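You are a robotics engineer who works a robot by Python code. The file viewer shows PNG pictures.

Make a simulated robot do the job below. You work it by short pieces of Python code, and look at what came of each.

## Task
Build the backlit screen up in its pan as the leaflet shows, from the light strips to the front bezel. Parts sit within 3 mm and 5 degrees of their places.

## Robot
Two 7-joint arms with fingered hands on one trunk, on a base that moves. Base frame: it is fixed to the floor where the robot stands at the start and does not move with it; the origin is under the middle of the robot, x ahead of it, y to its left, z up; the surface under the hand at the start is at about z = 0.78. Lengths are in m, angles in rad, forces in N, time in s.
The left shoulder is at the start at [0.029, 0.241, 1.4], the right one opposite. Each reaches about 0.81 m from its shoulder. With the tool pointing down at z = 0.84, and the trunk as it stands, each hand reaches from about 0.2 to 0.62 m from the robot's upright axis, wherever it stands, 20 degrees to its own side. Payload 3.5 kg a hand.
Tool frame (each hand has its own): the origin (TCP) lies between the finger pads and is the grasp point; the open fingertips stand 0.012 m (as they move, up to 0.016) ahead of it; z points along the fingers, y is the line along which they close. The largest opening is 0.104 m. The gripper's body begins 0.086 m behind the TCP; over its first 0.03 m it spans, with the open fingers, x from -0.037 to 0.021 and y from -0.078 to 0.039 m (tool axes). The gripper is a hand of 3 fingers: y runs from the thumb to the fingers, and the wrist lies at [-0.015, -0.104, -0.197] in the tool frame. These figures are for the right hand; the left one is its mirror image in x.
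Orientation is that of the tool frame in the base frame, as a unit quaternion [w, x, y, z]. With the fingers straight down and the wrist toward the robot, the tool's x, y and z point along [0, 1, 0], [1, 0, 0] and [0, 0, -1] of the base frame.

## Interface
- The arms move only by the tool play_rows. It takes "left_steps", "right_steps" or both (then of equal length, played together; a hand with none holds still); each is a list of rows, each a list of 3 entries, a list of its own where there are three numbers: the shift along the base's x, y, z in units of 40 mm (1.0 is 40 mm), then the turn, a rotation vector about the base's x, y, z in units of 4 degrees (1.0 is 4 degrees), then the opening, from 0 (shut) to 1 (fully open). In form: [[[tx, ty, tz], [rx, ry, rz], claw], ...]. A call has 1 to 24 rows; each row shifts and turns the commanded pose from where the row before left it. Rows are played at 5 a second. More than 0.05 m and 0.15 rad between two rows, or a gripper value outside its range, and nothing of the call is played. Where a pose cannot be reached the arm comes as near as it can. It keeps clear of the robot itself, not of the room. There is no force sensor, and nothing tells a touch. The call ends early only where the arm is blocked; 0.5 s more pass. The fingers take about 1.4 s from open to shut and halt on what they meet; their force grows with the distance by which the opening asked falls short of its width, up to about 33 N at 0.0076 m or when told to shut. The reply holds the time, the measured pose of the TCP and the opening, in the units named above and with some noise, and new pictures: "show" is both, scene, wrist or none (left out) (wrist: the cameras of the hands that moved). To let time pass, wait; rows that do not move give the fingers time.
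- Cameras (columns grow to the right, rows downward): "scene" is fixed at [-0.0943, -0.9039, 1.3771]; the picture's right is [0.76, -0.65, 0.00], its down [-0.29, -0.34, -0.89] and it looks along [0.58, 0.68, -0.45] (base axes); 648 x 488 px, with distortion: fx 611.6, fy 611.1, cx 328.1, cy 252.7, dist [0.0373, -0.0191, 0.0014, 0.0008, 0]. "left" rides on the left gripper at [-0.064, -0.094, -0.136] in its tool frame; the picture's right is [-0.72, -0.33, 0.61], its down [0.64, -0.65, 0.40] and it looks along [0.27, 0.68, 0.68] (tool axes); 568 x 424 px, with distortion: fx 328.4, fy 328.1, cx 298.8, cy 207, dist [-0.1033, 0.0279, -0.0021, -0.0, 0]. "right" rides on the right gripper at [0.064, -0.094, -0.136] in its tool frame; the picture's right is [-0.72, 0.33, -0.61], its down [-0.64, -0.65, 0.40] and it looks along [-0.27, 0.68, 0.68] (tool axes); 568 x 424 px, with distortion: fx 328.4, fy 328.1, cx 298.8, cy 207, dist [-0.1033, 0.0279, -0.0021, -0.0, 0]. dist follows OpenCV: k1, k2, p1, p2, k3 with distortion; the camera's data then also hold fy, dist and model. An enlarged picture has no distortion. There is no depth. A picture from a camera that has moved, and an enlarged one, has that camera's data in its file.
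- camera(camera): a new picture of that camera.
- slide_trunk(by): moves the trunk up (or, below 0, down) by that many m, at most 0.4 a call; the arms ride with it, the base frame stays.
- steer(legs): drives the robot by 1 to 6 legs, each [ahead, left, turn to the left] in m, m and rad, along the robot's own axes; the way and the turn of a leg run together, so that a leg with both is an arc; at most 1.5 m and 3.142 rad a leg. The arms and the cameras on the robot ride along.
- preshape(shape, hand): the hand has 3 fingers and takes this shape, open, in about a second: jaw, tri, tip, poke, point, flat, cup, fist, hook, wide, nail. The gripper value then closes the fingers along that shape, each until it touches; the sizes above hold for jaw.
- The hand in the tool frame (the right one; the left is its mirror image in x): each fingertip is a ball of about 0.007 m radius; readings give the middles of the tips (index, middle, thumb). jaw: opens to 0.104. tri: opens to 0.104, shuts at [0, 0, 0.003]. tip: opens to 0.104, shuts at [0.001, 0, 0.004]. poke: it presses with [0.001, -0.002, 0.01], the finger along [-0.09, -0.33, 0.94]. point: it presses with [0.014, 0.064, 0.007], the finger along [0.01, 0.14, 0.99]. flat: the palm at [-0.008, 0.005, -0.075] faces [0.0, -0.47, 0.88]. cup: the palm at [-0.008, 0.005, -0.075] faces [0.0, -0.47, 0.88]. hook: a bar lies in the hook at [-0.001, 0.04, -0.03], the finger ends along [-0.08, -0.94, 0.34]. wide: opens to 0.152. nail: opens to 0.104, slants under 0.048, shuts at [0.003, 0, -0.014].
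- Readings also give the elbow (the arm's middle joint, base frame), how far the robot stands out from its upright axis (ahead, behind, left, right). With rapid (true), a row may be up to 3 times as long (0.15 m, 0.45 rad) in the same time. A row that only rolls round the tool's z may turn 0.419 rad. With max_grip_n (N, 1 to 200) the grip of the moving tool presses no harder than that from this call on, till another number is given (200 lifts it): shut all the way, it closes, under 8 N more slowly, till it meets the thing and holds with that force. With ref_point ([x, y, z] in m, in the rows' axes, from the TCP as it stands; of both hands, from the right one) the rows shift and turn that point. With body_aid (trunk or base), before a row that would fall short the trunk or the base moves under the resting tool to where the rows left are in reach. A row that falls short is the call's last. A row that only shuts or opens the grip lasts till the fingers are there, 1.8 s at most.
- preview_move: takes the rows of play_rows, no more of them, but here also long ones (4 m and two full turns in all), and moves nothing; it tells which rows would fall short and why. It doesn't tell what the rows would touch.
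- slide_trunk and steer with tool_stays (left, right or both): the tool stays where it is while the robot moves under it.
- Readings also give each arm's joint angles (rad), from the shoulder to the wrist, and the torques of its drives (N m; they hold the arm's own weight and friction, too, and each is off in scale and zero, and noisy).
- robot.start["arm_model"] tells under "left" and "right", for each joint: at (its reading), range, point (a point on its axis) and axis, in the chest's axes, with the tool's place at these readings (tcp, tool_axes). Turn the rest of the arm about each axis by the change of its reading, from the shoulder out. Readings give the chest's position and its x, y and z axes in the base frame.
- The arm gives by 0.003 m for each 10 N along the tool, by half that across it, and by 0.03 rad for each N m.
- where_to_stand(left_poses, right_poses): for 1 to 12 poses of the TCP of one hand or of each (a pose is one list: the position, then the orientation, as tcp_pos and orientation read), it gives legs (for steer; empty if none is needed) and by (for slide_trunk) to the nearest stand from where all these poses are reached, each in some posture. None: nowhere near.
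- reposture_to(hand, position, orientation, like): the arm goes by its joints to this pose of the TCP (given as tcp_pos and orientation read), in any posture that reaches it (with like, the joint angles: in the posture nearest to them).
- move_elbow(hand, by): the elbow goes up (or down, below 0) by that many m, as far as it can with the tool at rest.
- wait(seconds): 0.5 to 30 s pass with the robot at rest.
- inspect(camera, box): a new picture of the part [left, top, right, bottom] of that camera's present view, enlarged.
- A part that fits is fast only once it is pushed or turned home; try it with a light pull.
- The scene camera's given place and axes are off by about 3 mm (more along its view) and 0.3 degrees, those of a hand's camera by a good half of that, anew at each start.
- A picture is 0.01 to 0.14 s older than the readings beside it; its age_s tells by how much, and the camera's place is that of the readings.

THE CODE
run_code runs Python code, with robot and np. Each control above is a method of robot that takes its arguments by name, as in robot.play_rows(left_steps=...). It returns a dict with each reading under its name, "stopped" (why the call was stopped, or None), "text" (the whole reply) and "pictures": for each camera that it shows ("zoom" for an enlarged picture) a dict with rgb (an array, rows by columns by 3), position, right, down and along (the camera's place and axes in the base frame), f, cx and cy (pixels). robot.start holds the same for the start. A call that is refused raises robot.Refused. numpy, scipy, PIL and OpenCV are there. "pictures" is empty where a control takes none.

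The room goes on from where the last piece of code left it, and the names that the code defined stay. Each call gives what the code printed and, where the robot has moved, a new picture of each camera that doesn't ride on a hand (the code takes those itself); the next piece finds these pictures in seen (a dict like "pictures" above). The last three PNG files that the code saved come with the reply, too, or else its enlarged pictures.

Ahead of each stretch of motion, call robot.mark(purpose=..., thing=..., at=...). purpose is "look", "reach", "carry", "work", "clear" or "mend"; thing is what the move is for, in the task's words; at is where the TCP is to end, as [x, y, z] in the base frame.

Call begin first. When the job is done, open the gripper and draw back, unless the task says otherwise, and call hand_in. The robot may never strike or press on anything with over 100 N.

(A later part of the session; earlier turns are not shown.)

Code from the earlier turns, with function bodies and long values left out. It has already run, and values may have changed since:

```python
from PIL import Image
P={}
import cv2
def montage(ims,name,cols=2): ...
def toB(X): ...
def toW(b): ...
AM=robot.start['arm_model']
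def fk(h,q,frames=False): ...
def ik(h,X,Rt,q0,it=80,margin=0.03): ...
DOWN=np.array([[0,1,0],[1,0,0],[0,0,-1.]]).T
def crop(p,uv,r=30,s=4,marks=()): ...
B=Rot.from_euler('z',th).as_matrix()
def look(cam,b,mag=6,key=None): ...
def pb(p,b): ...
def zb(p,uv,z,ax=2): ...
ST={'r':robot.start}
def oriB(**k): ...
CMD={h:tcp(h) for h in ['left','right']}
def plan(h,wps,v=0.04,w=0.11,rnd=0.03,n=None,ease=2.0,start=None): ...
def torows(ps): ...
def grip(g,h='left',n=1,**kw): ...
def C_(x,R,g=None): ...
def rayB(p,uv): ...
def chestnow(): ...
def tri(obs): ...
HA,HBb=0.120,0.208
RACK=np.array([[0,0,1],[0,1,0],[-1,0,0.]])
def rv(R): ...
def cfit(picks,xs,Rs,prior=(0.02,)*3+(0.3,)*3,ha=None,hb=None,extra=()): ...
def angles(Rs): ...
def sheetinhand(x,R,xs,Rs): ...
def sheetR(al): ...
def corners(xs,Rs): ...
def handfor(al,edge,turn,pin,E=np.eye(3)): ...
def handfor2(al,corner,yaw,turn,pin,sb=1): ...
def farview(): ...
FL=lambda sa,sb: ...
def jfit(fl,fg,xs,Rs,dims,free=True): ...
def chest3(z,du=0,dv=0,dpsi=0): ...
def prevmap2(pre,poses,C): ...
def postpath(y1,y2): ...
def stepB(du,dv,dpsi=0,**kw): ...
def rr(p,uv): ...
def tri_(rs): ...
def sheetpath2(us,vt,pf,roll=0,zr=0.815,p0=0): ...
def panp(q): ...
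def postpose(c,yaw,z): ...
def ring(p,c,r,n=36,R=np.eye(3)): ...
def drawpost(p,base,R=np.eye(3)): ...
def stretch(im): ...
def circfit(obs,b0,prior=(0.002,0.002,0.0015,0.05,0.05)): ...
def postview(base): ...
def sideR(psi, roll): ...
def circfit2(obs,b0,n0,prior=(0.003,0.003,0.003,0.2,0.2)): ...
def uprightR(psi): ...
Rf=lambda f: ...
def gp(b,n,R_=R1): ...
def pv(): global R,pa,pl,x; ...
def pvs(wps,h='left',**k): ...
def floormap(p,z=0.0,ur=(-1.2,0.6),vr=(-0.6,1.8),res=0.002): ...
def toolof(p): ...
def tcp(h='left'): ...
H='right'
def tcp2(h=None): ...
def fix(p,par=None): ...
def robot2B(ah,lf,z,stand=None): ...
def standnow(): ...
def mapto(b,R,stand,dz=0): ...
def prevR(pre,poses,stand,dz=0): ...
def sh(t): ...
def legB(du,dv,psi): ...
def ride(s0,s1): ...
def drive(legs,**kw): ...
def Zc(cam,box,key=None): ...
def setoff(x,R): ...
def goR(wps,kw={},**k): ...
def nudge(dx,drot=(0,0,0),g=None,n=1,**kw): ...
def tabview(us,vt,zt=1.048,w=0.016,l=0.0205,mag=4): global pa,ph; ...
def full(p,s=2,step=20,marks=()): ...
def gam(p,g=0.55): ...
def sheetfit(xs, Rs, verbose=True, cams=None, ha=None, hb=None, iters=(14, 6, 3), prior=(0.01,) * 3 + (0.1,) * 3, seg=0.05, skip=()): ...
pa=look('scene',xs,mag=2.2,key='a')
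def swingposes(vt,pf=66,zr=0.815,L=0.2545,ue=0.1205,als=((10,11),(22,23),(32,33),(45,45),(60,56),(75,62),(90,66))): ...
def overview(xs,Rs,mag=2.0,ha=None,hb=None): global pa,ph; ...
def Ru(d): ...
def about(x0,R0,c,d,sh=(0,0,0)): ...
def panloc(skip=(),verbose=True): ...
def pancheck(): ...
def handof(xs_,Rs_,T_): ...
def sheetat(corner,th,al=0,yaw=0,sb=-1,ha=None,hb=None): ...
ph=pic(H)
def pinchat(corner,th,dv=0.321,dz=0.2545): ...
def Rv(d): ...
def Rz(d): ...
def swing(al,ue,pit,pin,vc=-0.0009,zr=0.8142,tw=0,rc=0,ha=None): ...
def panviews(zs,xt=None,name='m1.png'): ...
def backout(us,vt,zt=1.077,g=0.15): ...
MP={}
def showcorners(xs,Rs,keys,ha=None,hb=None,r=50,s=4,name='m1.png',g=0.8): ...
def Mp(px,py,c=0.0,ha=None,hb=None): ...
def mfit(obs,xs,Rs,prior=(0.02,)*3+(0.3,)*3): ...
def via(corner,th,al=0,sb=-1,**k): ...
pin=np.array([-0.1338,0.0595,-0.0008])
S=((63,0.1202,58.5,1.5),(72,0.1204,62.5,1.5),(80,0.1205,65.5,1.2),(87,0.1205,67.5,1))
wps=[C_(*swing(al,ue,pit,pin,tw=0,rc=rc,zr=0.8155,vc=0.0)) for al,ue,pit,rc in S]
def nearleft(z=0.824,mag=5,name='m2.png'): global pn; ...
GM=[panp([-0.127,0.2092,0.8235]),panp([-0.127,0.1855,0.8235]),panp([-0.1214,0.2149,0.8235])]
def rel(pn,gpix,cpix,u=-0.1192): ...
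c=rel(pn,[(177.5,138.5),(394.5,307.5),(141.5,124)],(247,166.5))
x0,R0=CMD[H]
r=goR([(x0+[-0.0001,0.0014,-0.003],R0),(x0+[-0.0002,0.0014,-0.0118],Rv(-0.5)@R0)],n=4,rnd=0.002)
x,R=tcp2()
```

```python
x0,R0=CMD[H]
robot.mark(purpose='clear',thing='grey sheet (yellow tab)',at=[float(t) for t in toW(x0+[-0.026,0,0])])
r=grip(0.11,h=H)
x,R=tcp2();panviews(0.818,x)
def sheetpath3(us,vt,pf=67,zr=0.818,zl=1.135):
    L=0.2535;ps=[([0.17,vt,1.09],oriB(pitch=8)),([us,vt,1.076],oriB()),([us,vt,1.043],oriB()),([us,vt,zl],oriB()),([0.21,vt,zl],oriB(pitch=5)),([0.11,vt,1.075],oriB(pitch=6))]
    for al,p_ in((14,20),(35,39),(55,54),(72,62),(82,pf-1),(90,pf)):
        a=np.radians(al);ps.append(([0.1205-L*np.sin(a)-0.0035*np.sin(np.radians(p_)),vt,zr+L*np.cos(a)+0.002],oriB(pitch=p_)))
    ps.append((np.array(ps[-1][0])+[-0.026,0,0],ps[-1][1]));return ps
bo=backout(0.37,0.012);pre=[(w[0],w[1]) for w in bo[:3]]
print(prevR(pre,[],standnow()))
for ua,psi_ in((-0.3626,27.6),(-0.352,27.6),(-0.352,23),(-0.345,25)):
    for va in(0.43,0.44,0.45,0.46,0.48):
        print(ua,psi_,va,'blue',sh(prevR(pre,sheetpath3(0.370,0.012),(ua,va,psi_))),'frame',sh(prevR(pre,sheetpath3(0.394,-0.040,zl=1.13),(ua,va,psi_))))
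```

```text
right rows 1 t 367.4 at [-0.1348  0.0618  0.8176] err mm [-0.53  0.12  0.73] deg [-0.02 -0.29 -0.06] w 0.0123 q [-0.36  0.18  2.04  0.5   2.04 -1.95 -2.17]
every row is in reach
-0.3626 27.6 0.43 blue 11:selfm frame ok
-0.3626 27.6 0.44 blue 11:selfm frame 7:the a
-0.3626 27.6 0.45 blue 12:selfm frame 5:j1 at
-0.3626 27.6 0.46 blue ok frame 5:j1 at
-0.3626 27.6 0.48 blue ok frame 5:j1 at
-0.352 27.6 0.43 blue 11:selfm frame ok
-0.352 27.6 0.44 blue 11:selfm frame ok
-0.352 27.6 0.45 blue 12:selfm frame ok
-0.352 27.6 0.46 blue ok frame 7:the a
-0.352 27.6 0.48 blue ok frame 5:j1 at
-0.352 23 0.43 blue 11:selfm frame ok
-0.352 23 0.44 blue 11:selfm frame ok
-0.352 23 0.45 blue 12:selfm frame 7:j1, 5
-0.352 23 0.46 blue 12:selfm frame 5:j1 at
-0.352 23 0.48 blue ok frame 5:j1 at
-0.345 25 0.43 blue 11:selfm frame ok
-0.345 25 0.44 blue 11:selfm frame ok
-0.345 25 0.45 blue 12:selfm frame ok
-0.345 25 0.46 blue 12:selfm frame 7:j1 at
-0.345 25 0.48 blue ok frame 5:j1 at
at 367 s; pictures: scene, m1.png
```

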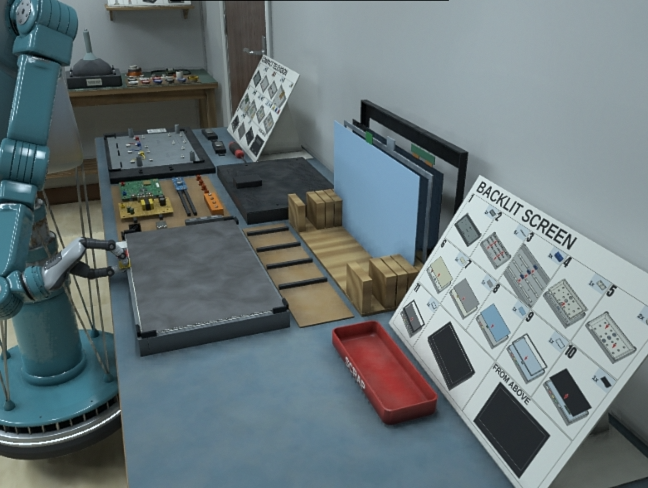

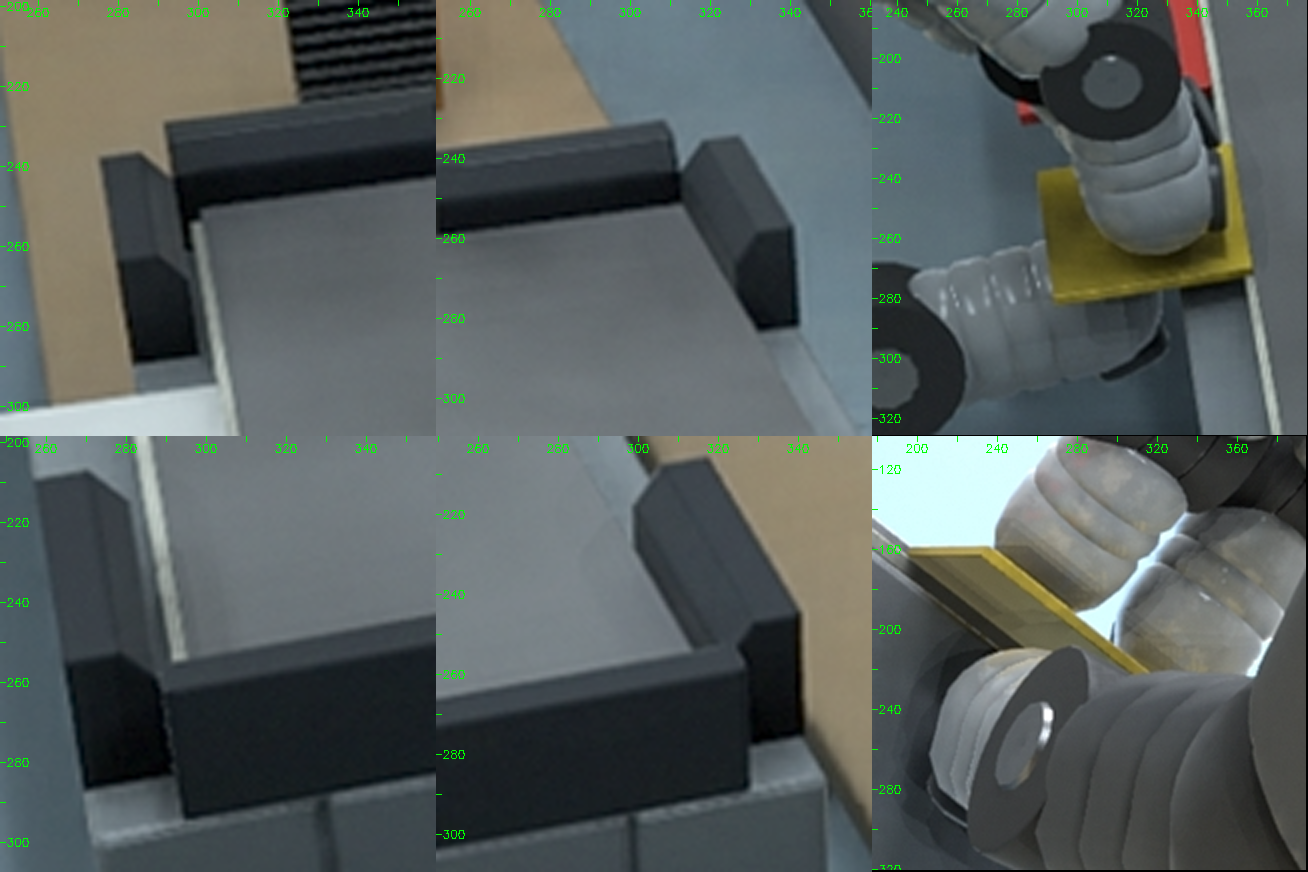

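```python
def backup(vend,g=0.15):
    x0,R0=CMD[H]
    return [(x0+[-0.026,0,0.0],R0,0.12),(x0+[-0.024,0,0.05],Rv(-61)@DOWN,g),([-0.04,0.5*(x0[1]+vend),1.0],Rv(-38)@DOWN,g),([0.12,vend,1.08],Rv(-14)@DOWN,g)]
wps=backup(0.095);print(pvs(wps,h=H,rnd=[0.006,0.02,0.06]))
robot.mark(purpose='reach',thing='blue sheet (green tab)',at=[float(t) for t in toW([0.370,0.012,1.044])])
r=goR(wps,rnd=[0.006,0.02,0.06])
def stepto(u,v,psi=None):
    s0=standnow();o=tcp2();l=legB(u-s0[0],v-s0[1],s0[2]);l[2]=0.0 if psi is None else float(np.radians(psi-s0[2]));c=CMD[H]
    r=drive([l]);n=tcp2();CMD[H]=(c[0]+n[0]-o[0],n[1]@o[1].T@c[1]);print('hand',n[0],rv(n[1]@DOWN.T));return r
r=stepto(-0.357,0.476)
wps=[([0.3715,0.0125,1.0775],oriB(),0.15)];print(pvs(wps,h=H))
r=goR(wps)
x,R=tcp2();print(x,rv(R@DOWN.T))
tabview(0.3692,0.0098,zt=1.048);panviews(0.818,name='m2.png')
```

```text
(13, 'every row is in reach')
right rows 13 t 370.6 at [0.1189 0.0937 1.0816] err mm [-1.13 -1.25  1.59] deg [-0.09 -0.28  0.1 ] w 0.0165 q [-0.23  0.62  1.53  2.08  1.04 -1.72 -0.22]
stand [-0.3588  0.4781 27.7317] 372.0 [0.249, 0.288, 0.584, 0.68]
hand [0.1241 0.0066 1.0817] [ -0.01 -14.14  -0.06]
(9, 'every row is in reach')
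right rows 9 t 375.2 at [0.3681 0.014  1.0801] err mm [-3.36  1.51  2.59] deg [-0.24 -0.38  0.06] w 0.0169 q [-0.37  1.78  0.25  0.91  1.95 -0.85 -0.15]
[0.3681 0.0133 1.0805] [-0.24 -0.38  0.06]
at 375 s; pictures: scene, m1.png, m2.png
```

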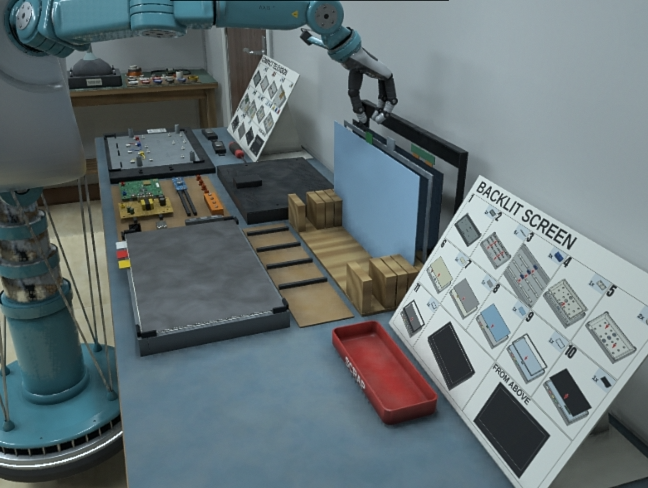

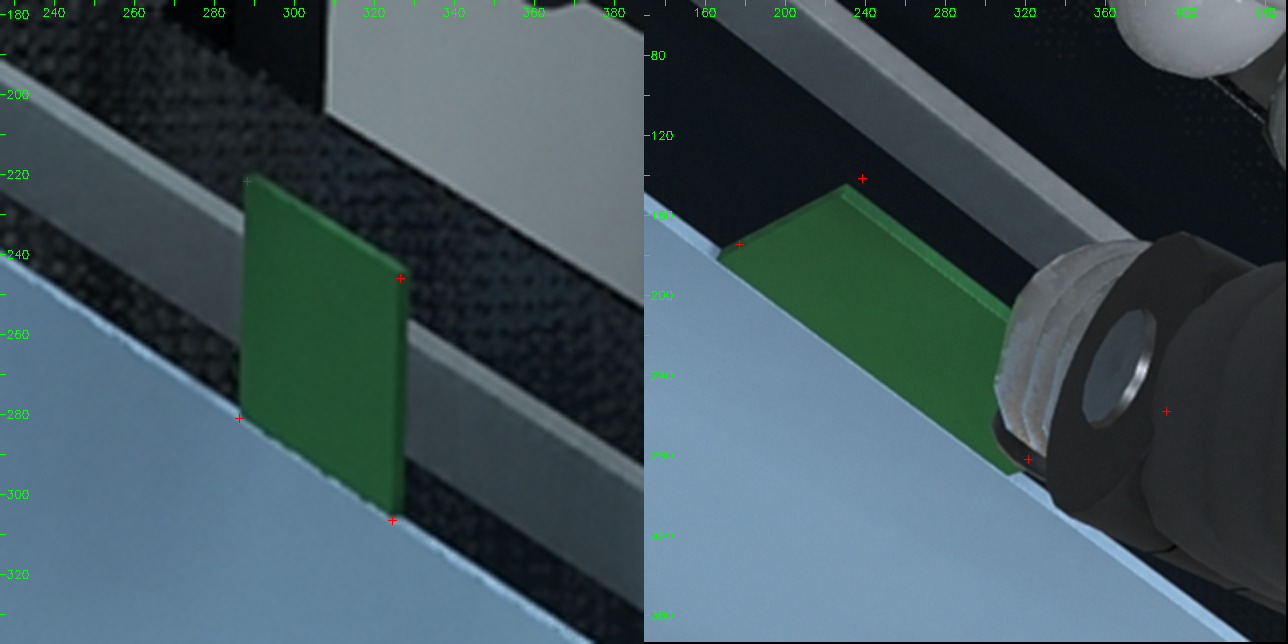

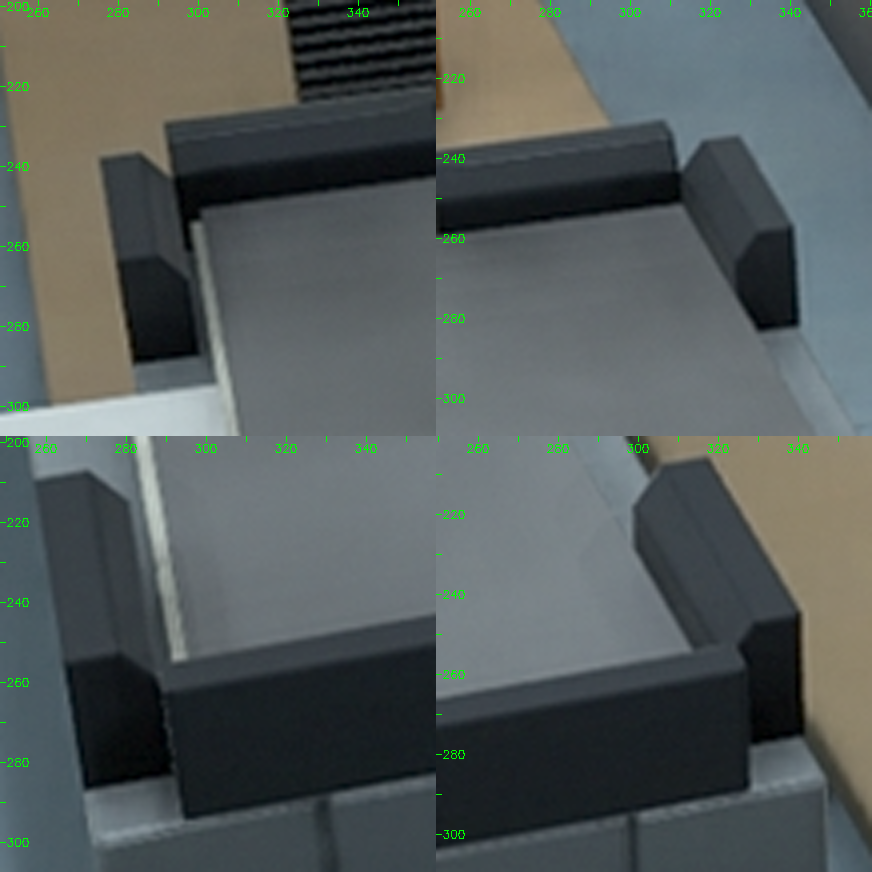

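```python
X,e=tri([(pa,(287.7,220.5)),(ph,(227,149.5))]);print(X,e)
# where the hand camera puts the tab's two left corners if the tab is 21 mm tall
def tabrel(ph,top,bot,l=0.0212):
    o,d1=rayB(ph,np.array(top,float));_,d2=rayB(ph,np.array(bot,float))
    t=np.linalg.lstsq(np.c_[d1,-d2],np.array([0,0,l]),rcond=None)[0];return o+d1*t[0]
print('hand only',tabrel(ph,(227,149.5),(165.5,182)),'hand at z',zb(ph,(227,149.5),1.0483))
setoff(x,R)
Xh=zb(ph,(227,149.5),1.0483)
xg=np.array([0.5*(X[0]+Xh[0])+0.0012,0.5*(X[1]+Xh[1])-0.016+0.0025,1.0483-0.0052]);print(xg)
r=goR([C_(xg+[0,0,0.016],oriB()),C_(xg,oriB())],n=4,rnd=0.006)
x,R=tcp2();print(((x-xg)*1000).round(1),rv(R@DOWN.T),r['right_fingertips'])
tabview(X[0],X[1]-0.016,zt=X[2])
```

```text
[0.3682 0.0264 1.0479] 2.066973159750648
hand only [0.3698 0.0252 1.0429] hand at z [0.3668 0.0269 1.0483]
[0.3687 0.0132 1.0431]
right rows 4 t 376.3 at [0.3705 0.0127 1.0421] err mm [-1.59  0.35  2.02] deg [-0.34 -0.26  0.15] w 0.0169 q [-0.55  1.78  0.29  0.89  2.04 -0.76 -0.19]
[ 1.7 -0.6 -0.4] [-0.1   0.11  0.09] [[0.0054, 0.0141, 0.004], [-0.0112, 0.0153, 0.0035], [0.0003, -0.0151, 0.0014]]
at 376 s; pictures: scene, m1.png
```

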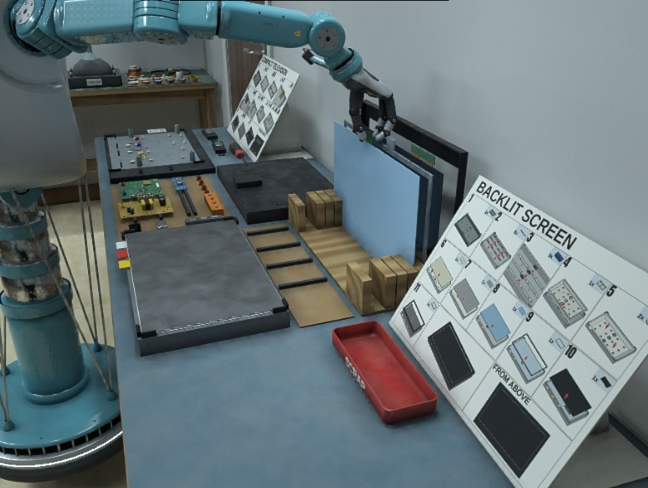

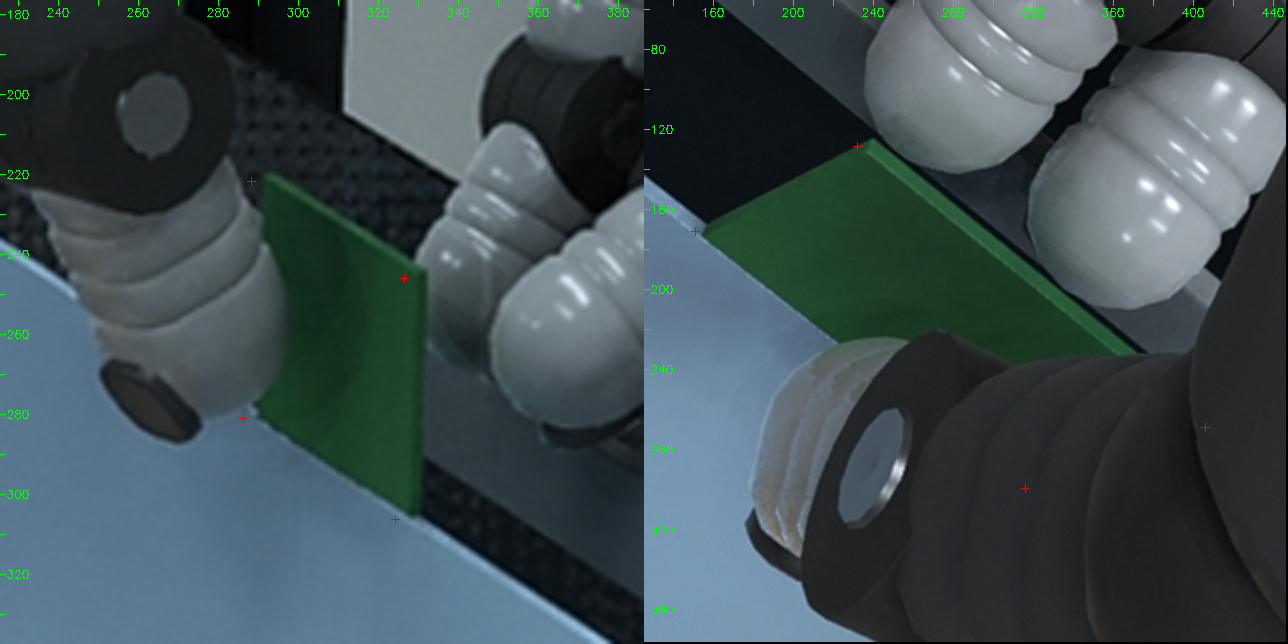

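```python
r=grip(0.0,h=H)
xa,Ra=tcp2();print(xa,r['right_fingertips'])
robot.mark(purpose='carry',thing='blue sheet (green tab)',at=[float(t) for t in toW([-0.136,0.012,0.820])])
x0,R0=CMD[H]
wps=[(x0+[0,0,0.088],R0)];print(pvs(wps,h=H,v=0.018,ease=3))
r=goR(wps,v=0.018,ease=3)
x,R=tcp2();print(x,rv(R@DOWN.T),r['right_fingertips'])
xs=np.array([0.3692,0,0.907])+(x-xa);Rs=RACK.copy()
items,keys=sheetfit(xs,Rs);showcorners(xs,Rs,keys,r=70,s=3);overview(xs,Rs,mag=2)
```

```text
right rows 1 t 377.6 at [0.3708 0.0128 1.0426] err mm [-1.31  0.47  2.51] deg [-0.33 -0.33  0.18] w 0.0 q [-0.54  1.78  0.29  0.9   2.04 -0.76 -0.19]
[0.3707 0.0127 1.0432] [[0.0058, 0.0038, 0.0032], [-0.0095, 0.0043, 0.0039], [-0.0004, -0.007, 0.0024]]
(8, 'every row is in reach')
right rows 8 t 379.6 at [0.3703 0.0154 1.1297] err mm [-1.82  3.07  1.58] deg [-0.34 -0.36  0.16] w 0.0 q [-0.37  1.86  0.3   0.83  1.99 -0.97 -0.18]
[0.3704 0.0147 1.1301] [-0.1   0.01  0.1 ] [[0.0058, 0.0038, 0.0032], [-0.0119, 0.0036, 0.0025], [0.0, -0.006, 0.0019]]
at 380 s; pictures: scene, m1.png, m2.png, m3.png
```

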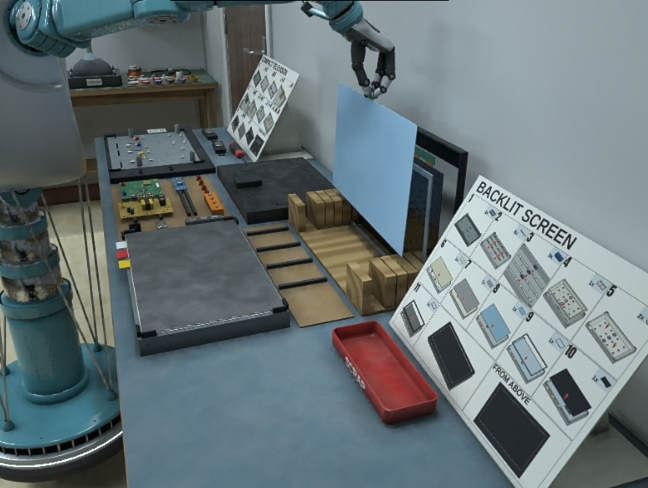

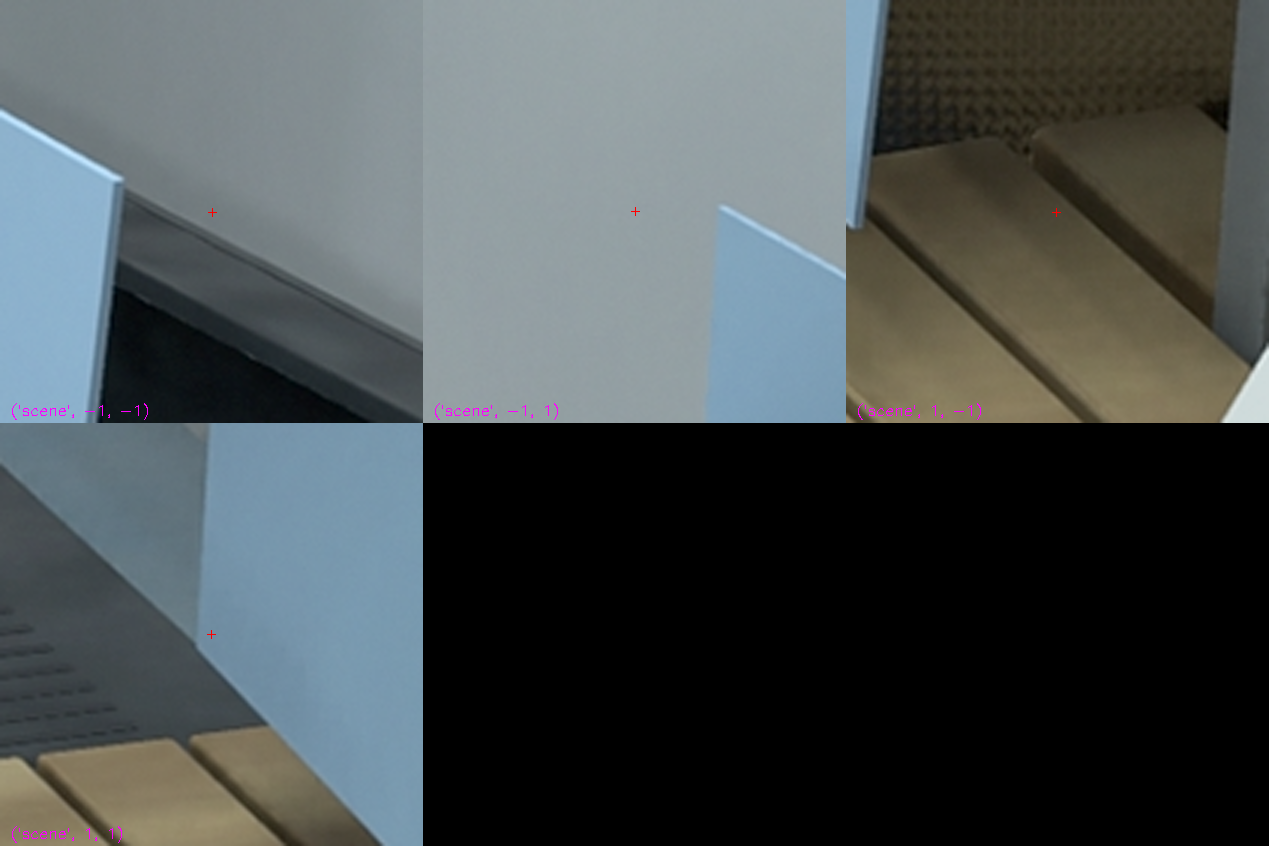

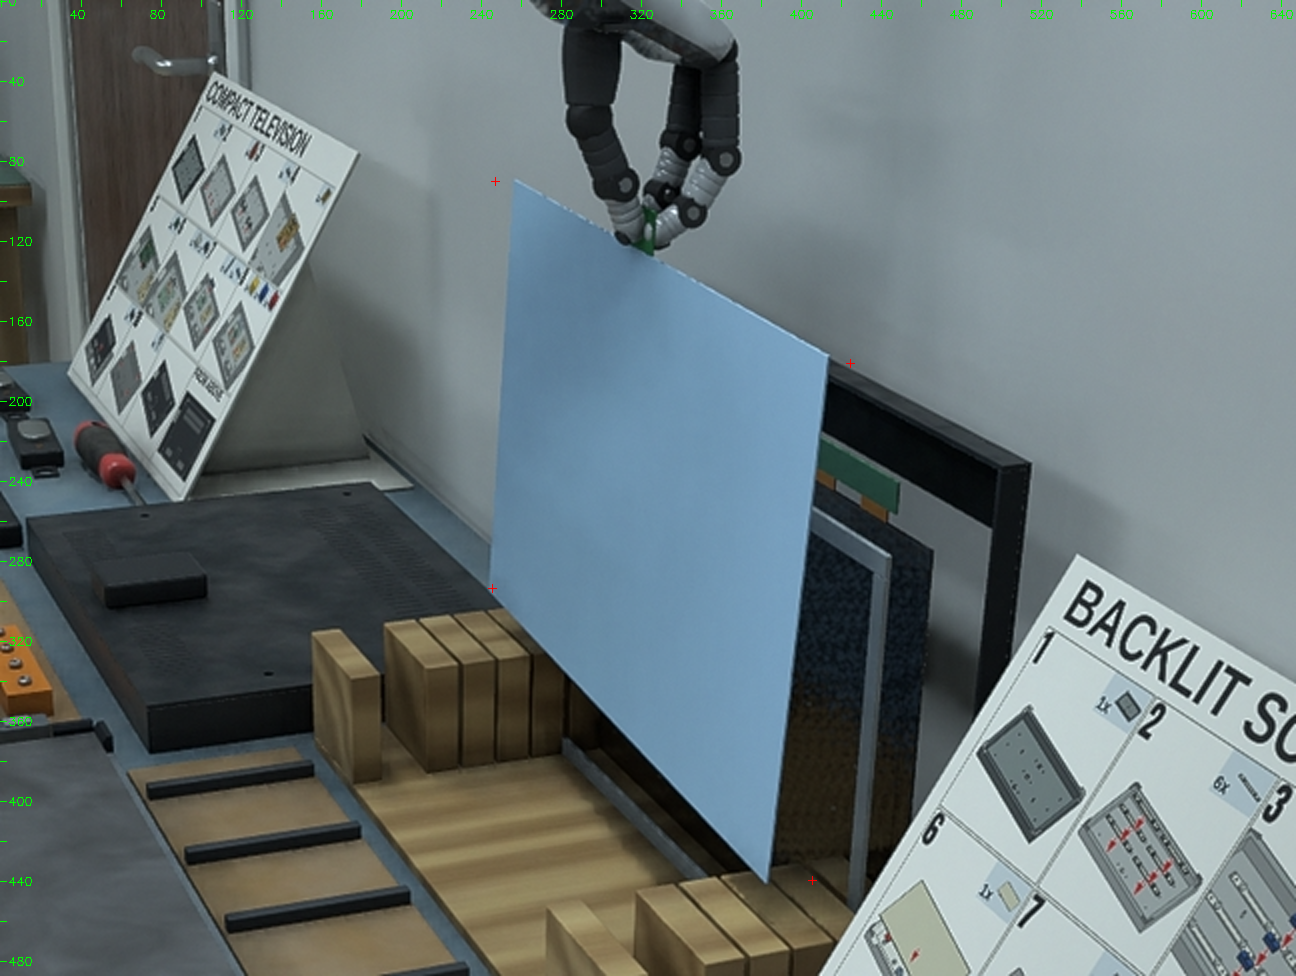

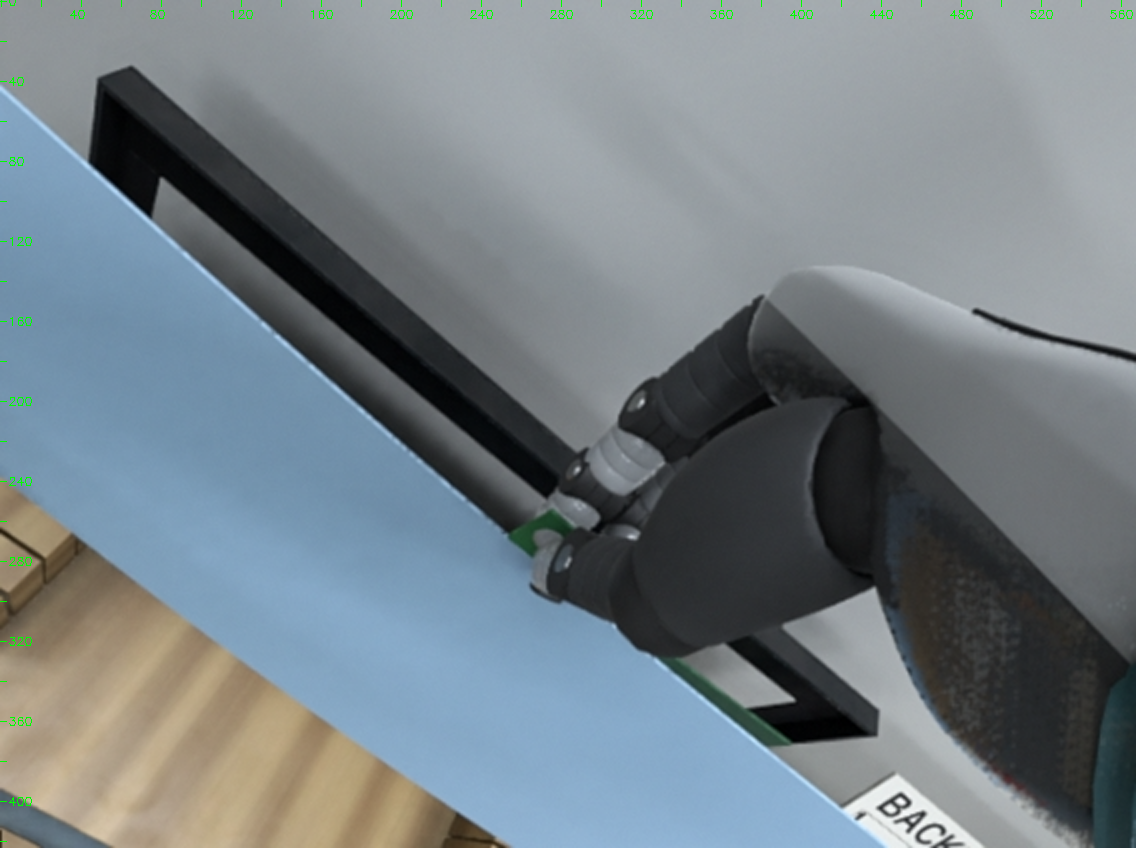

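```python
obs=[Mp(115,183),Mp(719,208),Mp(857,229),Mp(198,648)]
xs,Rs,T_=mfit(obs,xs,Rs)
TAB=dict(b=0.0259,l=0.0212)
def showcorners(xs,Rs,keys,ha=None,hb=None,r=50,s=4,name='m1.png',g=0.8,tab=True):
    ha=ha or HA;hb=hb or HBb;ims=[];MP.clear();MP['w']=(2*r+1)*s;MP['r']=r;MP['s']=s;MP['k']=[]
    L=[(k,np.array([k[1]*ha,k[2]*hb,0])) for k in keys]
    if tab and len(L)<=5:
        for nm,m in(('tabroot',[-ha,TAB['b'],0]),('tabtip',[-ha-TAB['l'],TAB['b'],0]))[:6-len(L)]:
            look(H,xs+Rs@m,mag=5,key=nm);L.append((nm,np.array(m)))
    for k,m in L:
        uv=pb(P[k],xs+Rs@m);im=crop(gam(P[k],g),uv,r,s,[uv]).copy();cv2.putText(im,str(k),(10,im.shape[0]-8),0,0.5,(255,0,255),1);ims.append(im);MP['k'].append((m,P[k],np.round(uv)))
    montage(ims,name,cols=3)
def Mp(px,py,c=0.0):
    w=MP['w'];i=int(py//w)*3+int(px//w);m,p,c0=MP['k'][i];uv=c0+(np.array([px%w,py%w])+0.5)/MP['s']-0.5-MP['r']
    return (p,uv,[m[0],m[1],c])
items,keys=sheetfit(xs,Rs);showcorners(xs,Rs,keys)
```

```text
fit res mm [0.09 0.12 0.09 0.11]
sheet [ 0.3605 -0.0033  0.9969] (np.float64(-3.22), array([-0.59, -0.01, -2.98])) pinch in sheet mm [-130.2   17.2    1.7] turn in hand [-0.4   3.19 -3.1 ]
(-1, -1) [ 0.3564 -0.2102  1.1189]
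(1, -1) [ 0.3429 -0.2119  0.8793]
(-1, 1) [0.378  0.2052 1.1146]
(1, 1) [0.3646 0.2035 0.875 ]
at 380 s; pictures: m1.png
```

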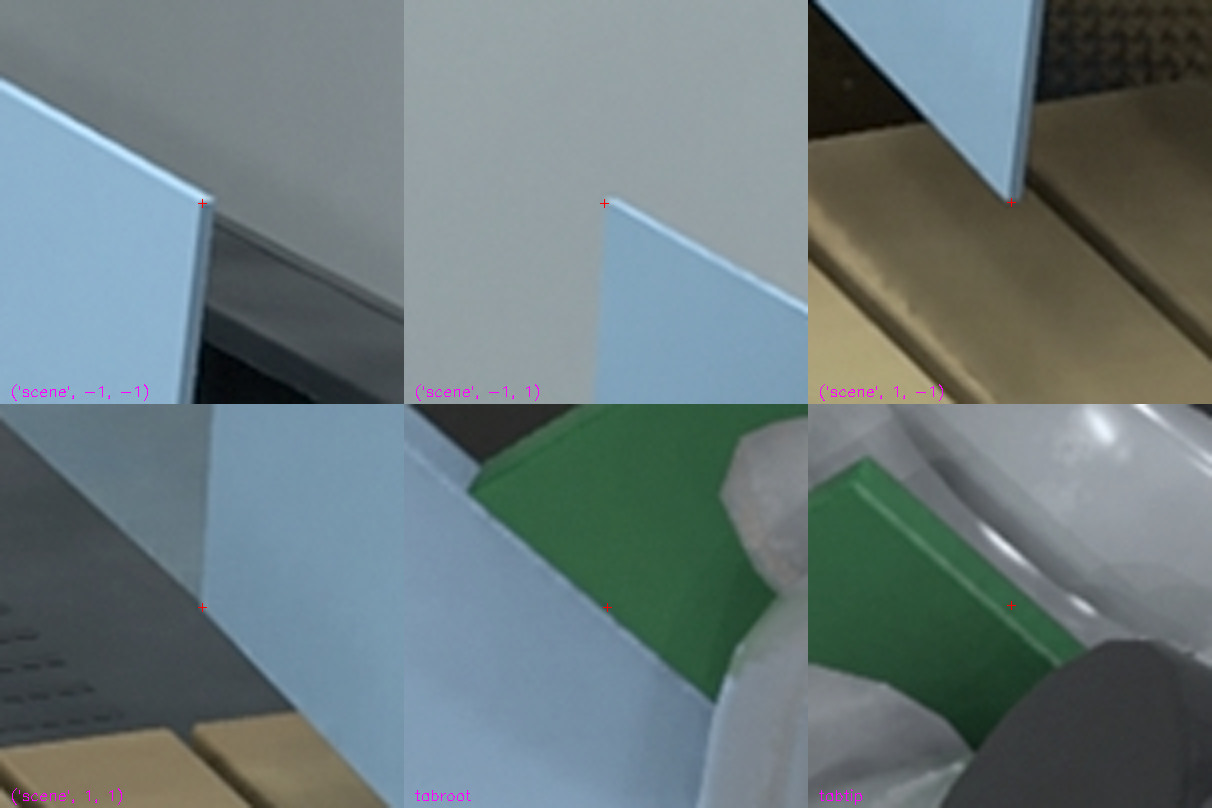

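```python
xs,Rs,T_=mfit([Mp(203,203),Mp(606,201),Mp(1009,202),Mp(202,608),Mp(467,492),Mp(847,477)],xs,Rs)
setoff(x,R);x0,R0=CMD[H]
w=via([0.1135,-0.2089,0.831],0,al=1.5);print(w[0],rv(w[1]@DOWN.T))
wps=[(np.array([0.21,w[0][1],x0[2]+0.002]),w[1]),w]
print(pvs(wps,h=H,v=0.024,rnd=0.04,ease=3))
r=goR(wps,v=0.024,rnd=0.04,ease=3)
x,R=tcp2();print(x,rv(R@DOWN.T),r['right_fingertips'])
xs,Rs=x+R@T_[0],R@T_[1];corners(xs,Rs)
items,keys=sheetfit(xs,Rs);showcorners(xs,Rs,keys)
```

```text
fit res mm [0.7  0.95 0.6  0.31 0.45 0.58]
sheet [0.3623 0.0013 0.9952] (np.float64(-3.17), array([-0.55, -0.01, -2.9 ])) pinch in sheet mm [-131.7   12.5    0.2] turn in hand [-0.37  3.15 -3.01]
(-1, -1) [ 0.3584 -0.2056  1.1171]
(1, -1) [ 0.3452 -0.2073  0.8774]
(-1, 1) [0.3795 0.2098 1.1131]
(1, 1) [0.3662 0.2082 0.8734]
[0.1085 0.0093 1.0841] [ 0.67 -4.29  2.84]
(15, 'every row is in reach')
right rows 15 t 383.3 at [0.1059 0.009  1.0844] err mm [-2.58 -0.22  0.25] deg [-0.25  0.17 -0.1 ] w 0.0 q [ 1.19  2.5  -1.43  2.02  1.94 -0.56 -0.12]
[0.106  0.0085 1.0851] [ 0.42 -4.12  2.75] [[0.0058, 0.0038, 0.0032], [-0.0099, 0.0026, 0.0031], [0.0, -0.006, 0.0019]]
(-1, -1) [ 0.1053 -0.212   1.0696]
(1, -1) [ 0.1093 -0.2116  0.8296]
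(-1, 1) [0.1072 0.204  1.0702]
(1, 1) [0.1112 0.2044 0.8302]
at 383 s; pictures: scene, m1.png
```

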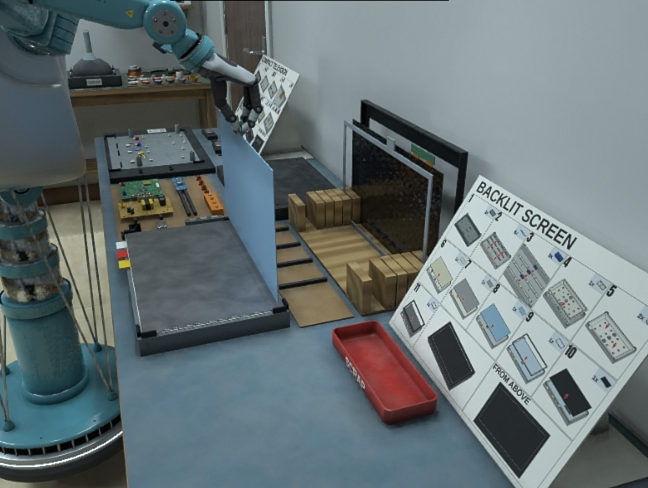

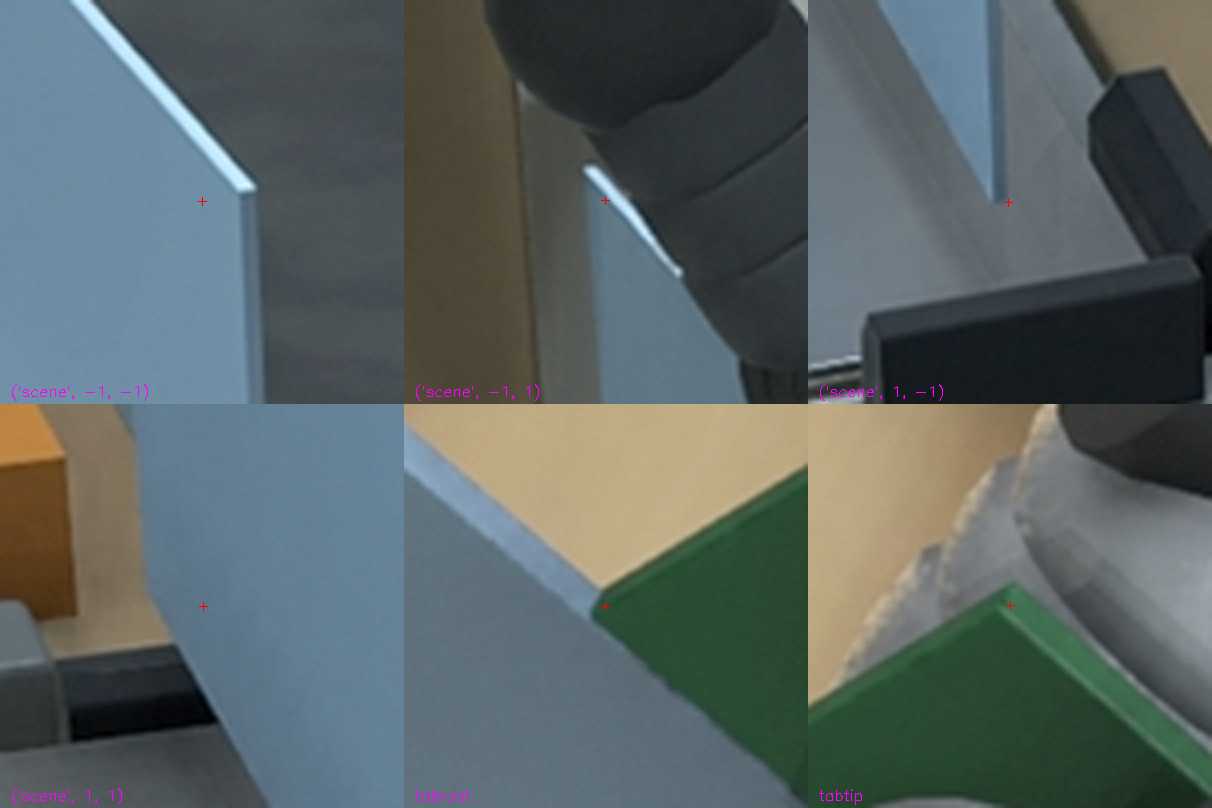

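```python
xs,Rs,T_=mfit([Mp(240,193),Mp(583,169),Mp(994,203),Mp(147,595),Mp(589,616),Mp(997,607)],xs,Rs)
setoff(x,R);pin=(x+R@[0,0,0.0035]-xs)@Rs
land=[via([0.1135,-0.2089,0.8265],0,al=1),via([0.114,-0.2089,0.817],0.0,al=1)]
S=((6,0.1148,10,2,0.8172),(14,0.1158,17.5,2,0.8172),(24,0.1172,27,1.5,0.8172),(35,0.1186,37,1,0.8172),(45,0.1196,46,1,0.8172),(55,0.1202,53,0.5,0.8172),(63,0.1202,58.5,0,0.8172),(72,0.1204,62.5,0,0.8172),(80,0.1205,65.5,0,0.8172),(90,0.1205,67.5,0,0.8172))
wps=land+[C_(*swing(al,ue,pit,pin,tw=tw,zr=zr,vc=-0.0009)) for al,ue,pit,tw,zr in S]
ps=plan(H,wps,n=24,rnd=0.01);print(robot.preview_move(right_steps=torows(ps))['text'][:400]);print(ST['r']['right_elbow'],toB(ST['r']['right_elbow']))
```

```text
fit res mm [0.7  1.2  0.38 0.38 0.66 0.7 ]
sheet [ 0.1067 -0.0028  0.9506] (np.float64(0.3), array([ 0.38, -0.  ,  0.35])) pinch in sheet mm [-131.    12.2    0.3] turn in hand [-0.03  3.81 -2.41]
(-1, -1) [ 0.1073 -0.2116  1.0692]
(1, -1) [ 0.1086 -0.21    0.8292]
(-1, 1) [0.1048 0.2044 1.072 ]
(1, 1) [0.106 0.206 0.832]
right hand would fall short: row 3, 4, 5, 6, 7, 8, 9, 10, 11, 12, 13, 14, 15, 16, 17, 18, 19, 20, 21, 22, 23, 24 (row 3: joint 2 at its end (1 is at the shoulder); short by 0.006 m and 0.017 rad; another posture of the arm reaches the last pose; with body_aid the robot looks for a place from which the rows are in reach)
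right fingertips at the last pose, as now bent (base frame): [[0.293, 0.137, 0
[0.1531, 0.1871, 1.3458] [-0.2779  0.0166  1.3458]
at 383 s; pictures: scene
```

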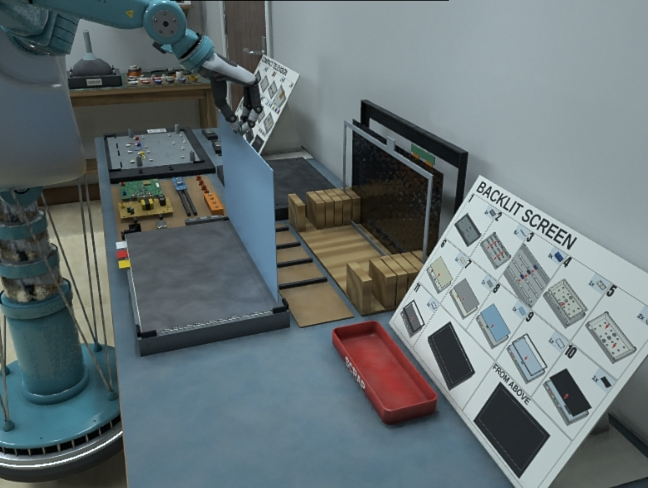

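```python
def selfmotion(q,h='right',sgn=-1,n=400,step=0.02):
    X0,R0_=fk(h,q);c,Rch=chestnow();out=[];rg=np.array(AM[h]['range']);prevn=None
    for k in range(n):
        xx,RR,pts,axs=fk(h,q,True);J=np.r_[np.cross(axs,xx-pts).T,axs.T];nv=np.linalg.svd(J)[2][-1]
        if prevn is None:
            e0=pts[3];e1=fk(h,q+1e-3*nv,True)[2][3]
            if (Rch@(e1-e0))[2]*sgn<0:nv=-nv
        elif nv@prevn<0:nv=-nv
        prevn=nv;q,e=ik(h,X0,R0_,q+step*nv,it=10,margin=0.0);el=toB(c+Rch@fk(h,q,True)[2][3]);out.append((q.copy(),el,e))
        if e>1e-3 or (np.minimum(q-rg[:,0],rg[:,1]-q)<0.005).any():break
    return out
q=np.array(ST['r']['right_joint angles']);o=selfmotion(q)
for a in o[::15]+[o[-1]]:print(a[0].round(2),a[1].round(3))
```

```text
[ 1.2   2.5  -1.43  2.02  1.93 -0.57 -0.11] [-0.281  0.018  1.345]
[ 1.39  2.48 -1.43  2.02  1.78 -0.73 -0.04] [-0.289  0.008  1.304]
[ 1.6   2.46 -1.45  2.02  1.66 -0.9  -0.  ] [-0.291  0.002  1.259]
[ 1.82  2.44 -1.46  2.02  1.56 -1.08  0.01] [-0.284  0.     1.212]
[ 2.03  2.43 -1.49  2.02  1.46 -1.26 -0.  ] [-0.27   0.004  1.168]
[ 2.26  2.41 -1.52  2.02  1.37 -1.44 -0.03] [-0.248  0.013  1.127]
[ 2.48  2.41 -1.55  2.02  1.27 -1.61 -0.08] [-0.221  0.025  1.092]
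[ 2.7   2.41 -1.58  2.02  1.17 -1.77 -0.14] [-0.188  0.042  1.065]
[ 2.91  2.41 -1.61  2.02  1.05 -1.92 -0.21] [-0.153  0.061  1.045]
[ 2.97  2.41 -1.62  2.02  1.02 -1.96 -0.24] [-0.144  0.067  1.041]
at 383 s; pictures: none, as the robot has not moved
```

```python
c,Rch=chestnow();xx,RR,pts,axs=fk('right',q,True);PB=np.array([toB(c+Rch@p_) for p_ in pts]);print(PB.round(3),(axs@Rch.T@B).round(2))
qs=q.copy();qs[1]=np.pi/2;pt=fk('right',qs,True)[2];print('E*',toB(c+Rch@pt[3]),'L2',np.linalg.norm(pts[5]-pts[3]),'now',np.linalg.norm(pts[5]-pt[3]))
x0,R0=CMD[H]
sw=[(w[0],w[1]) for w in wps[1::2]]+[(wps[-1][0],wps[-1][1])]
for d in([0.15,0,0.05],[0.18,0,0.05],[0.21,0,0.05],[0.24,0,0.05],[0.26,0,0.05],[0,-0.18,0.02],[0,-0.22,0.02],[0,-0.26,0.02],[0.1,-0.12,0.05],[0.12,-0.15,0.05],[0.14,-0.18,0.05]):
    print(d,sh(prevR([(x0+np.array(d)*[0.5,0.5,1],R0),(x0+d,R0),(x0+np.array(d)*[0.5,0.5,1],R0),(x0,R0)]+sw,[],standnow())))
```

```text
[[-0.229  0.349  1.24 ]
 [-0.198  0.289  1.24 ]
 [-0.23   0.212  1.273]
 [-0.28   0.018  1.347]
 [-0.193 -0.011  1.329]
 [-0.012 -0.014  1.274]
 [ 0.025 -0.012  1.233]] [[ 0.46 -0.89  0.  ]
 [-0.41 -0.21 -0.89]
 [-0.36 -0.86  0.37]
 [ 0.28  0.28  0.92]
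 [ 0.96 -0.02 -0.29]
 [-0.04 -1.   -0.08]
 [ 0.66  0.03 -0.75]]
E* [-0.034   0.0346  1.2301] L2 0.27986421940284606 now 0.0693595830376208
[0.15, 0, 0.05] 6:j2 at
[0.18, 0, 0.05] 6:j2 at
[0.21, 0, 0.05] 6:j2 at
[0.24, 0, 0.05] 6:j2 at
[0.26, 0, 0.05] 6:j2 at
[0, -0.18, 0.02] 6:j2 at
[0, -0.22, 0.02] 6:j2 at
[0, -0.26, 0.02] 2:the a
[0.1, -0.12, 0.05] 6:j2 at
[0.12, -0.15, 0.05] 6:j2 at
[0.14, -0.18, 0.05] 2:the a
at 383 s; pictures: scene
```

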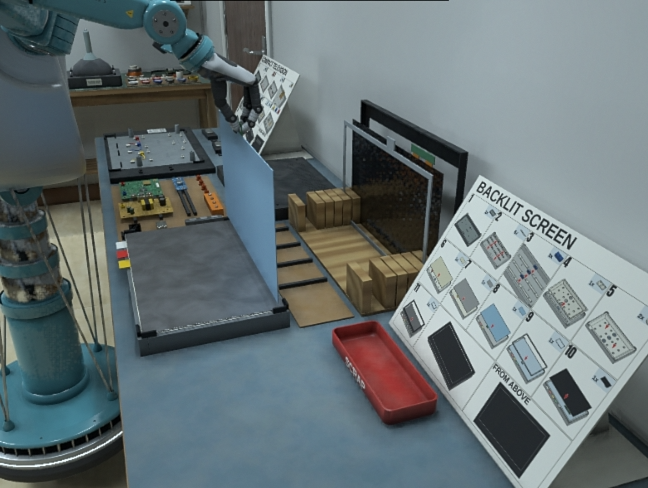

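```python
import time
def tryout(d,up=0.05):
    d=np.array(d);mid=x0+[d[0]*0.45,d[1]*0.45,max(up,d[2]*0.45)]
    a=plan(H,[(mid,R0),(x0+d,R0)],n=9,rnd=0.04,ease=2)
    b=[(mid,R0,0.0),(x0,R0,0.0)]+[(s_[0],s_[1],0.0) for s_ in sw[1::2]]+[(sw[-1][0],sw[-1][1],0.0)]
    return robot.preview_move(right_steps=torows(a+b))['text'].split('\n')[0]
t0=time.time()
for du in(0.22,0.245,0.265):
    print(du,[(dz,sh(tryout([du,0,dz]))) for dz in(0.045,0.06,0.08,0.10,0.12,0.14,0.16,0.18,0.2)])
for dv in(0.05,0.1):
  for du in(0.25,0.275):
    print(du,dv,[(dz,sh(tryout([du,dv,dz]))) for dz in(0.045,0.07,0.10,0.13,0.16)])
print(time.time()-t0)
```

```text
0.22 [(0.045, '12:j1, 2'), (0.06, '12:j1, 2'), (0.08, '12:j1, 2'), (0.1, '12:j1, 2'), (0.12, '12:j1, 2'), (0.14, '12:j1, 2'), (0.16, '12:j1, 2'), (0.18, '12:j1, 2'), (0.2, '12:j1, 2')]
0.245 [(0.045, '12:j1, 2'), (0.06, '12:j1, 2'), (0.08, 'ok'), (0.1, '12:j1, 2'), (0.12, '12:j2 at'), (0.14, '12:j2 at'), (0.16, '12:j2 at'), (0.18, 'ok'), (0.2, 'ok')]
0.265 [(0.045, '12:j1, 2'), (0.06, 'ok'), (0.08, 'ok'), (0.1, 'ok'), (0.12, 'ok'), (0.14, 'ok'), (0.16, '12:j2 at'), (0.18, 'ok'), (0.2, '9:the a')]
0.25 0.05 [(0.045, '12:j1, 2'), (0.07, '12:j1, 2'), (0.1, 'ok'), (0.13, '12:j1, 2'), (0.16, '12:j1, 2')]
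0.275 0.05 [(0.045, '12:j1, 2'), (0.07, 'ok'), (0.1, 'ok'), (0.13, '12:j1, 2'), (0.16, 'ok')]
0.25 0.1 [(0.045, '12:j1, 2'), (0.07, '12:j1, 2'), (0.1, '12:j1, 2'), (0.13, 'ok'), (0.16, '12:j1, 2')]
0.275 0.1 [(0.045, 'ok'), (0.07, 'ok'), (0.1, '12:j1, 2'), (0.13, '12:j2 at'), (0.16, '12:j1, 2')]
29.913777351379395
at 383 s; pictures: scene
```

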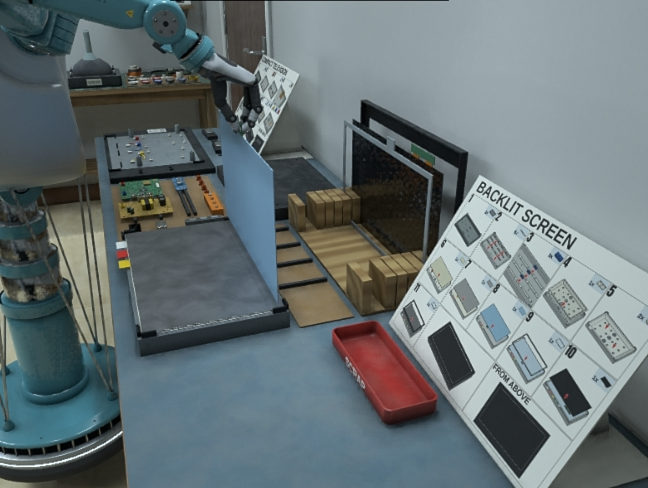

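```python
for du,dv in((0.22,-0.04),(0.22,-0.07),(0.235,-0.04),(0.19,-0.10),(0.16,-0.14),(0.25,-0.02)):
    print(du,dv,[(dz,sh(tryout([du,dv,dz]))) for dz in(0.05,0.07,0.085,0.10,0.12)])
```

```text
0.22 -0.04 [(0.05, '12:j1, 2'), (0.07, '12:j1, 2'), (0.085, '12:j2 at'), (0.1, '12:j1, 2'), (0.12, '12:j2 at')]
0.22 -0.07 [(0.05, '12:j1, 2'), (0.07, '12:j1, 2'), (0.085, 'ok'), (0.1, '12:j1, 2'), (0.12, '12:j2 at')]
0.235 -0.04 [(0.05, '12:j1, 2'), (0.07, 'ok'), (0.085, 'ok'), (0.1, '12:j1, 2'), (0.12, '12:j2 at')]
0.19 -0.1 [(0.05, '12:j1, 2'), (0.07, '12:j1, 2'), (0.085, '12:j2 at'), (0.1, '12:j2 at'), (0.12, '12:j2 at')]
0.16 -0.14 [(0.05, '12:j1, 2'), (0.07, '12:j1, 2'), (0.085, '12:j2 at'), (0.1, '12:j2 at'), (0.12, '12:j1, 2')]
0.25 -0.02 [(0.05, '12:j1, 2'), (0.07, '12:j2 at'), (0.085, 'ok'), (0.1, 'ok'), (0.12, 'ok')]
at 383 s; pictures: scene
```

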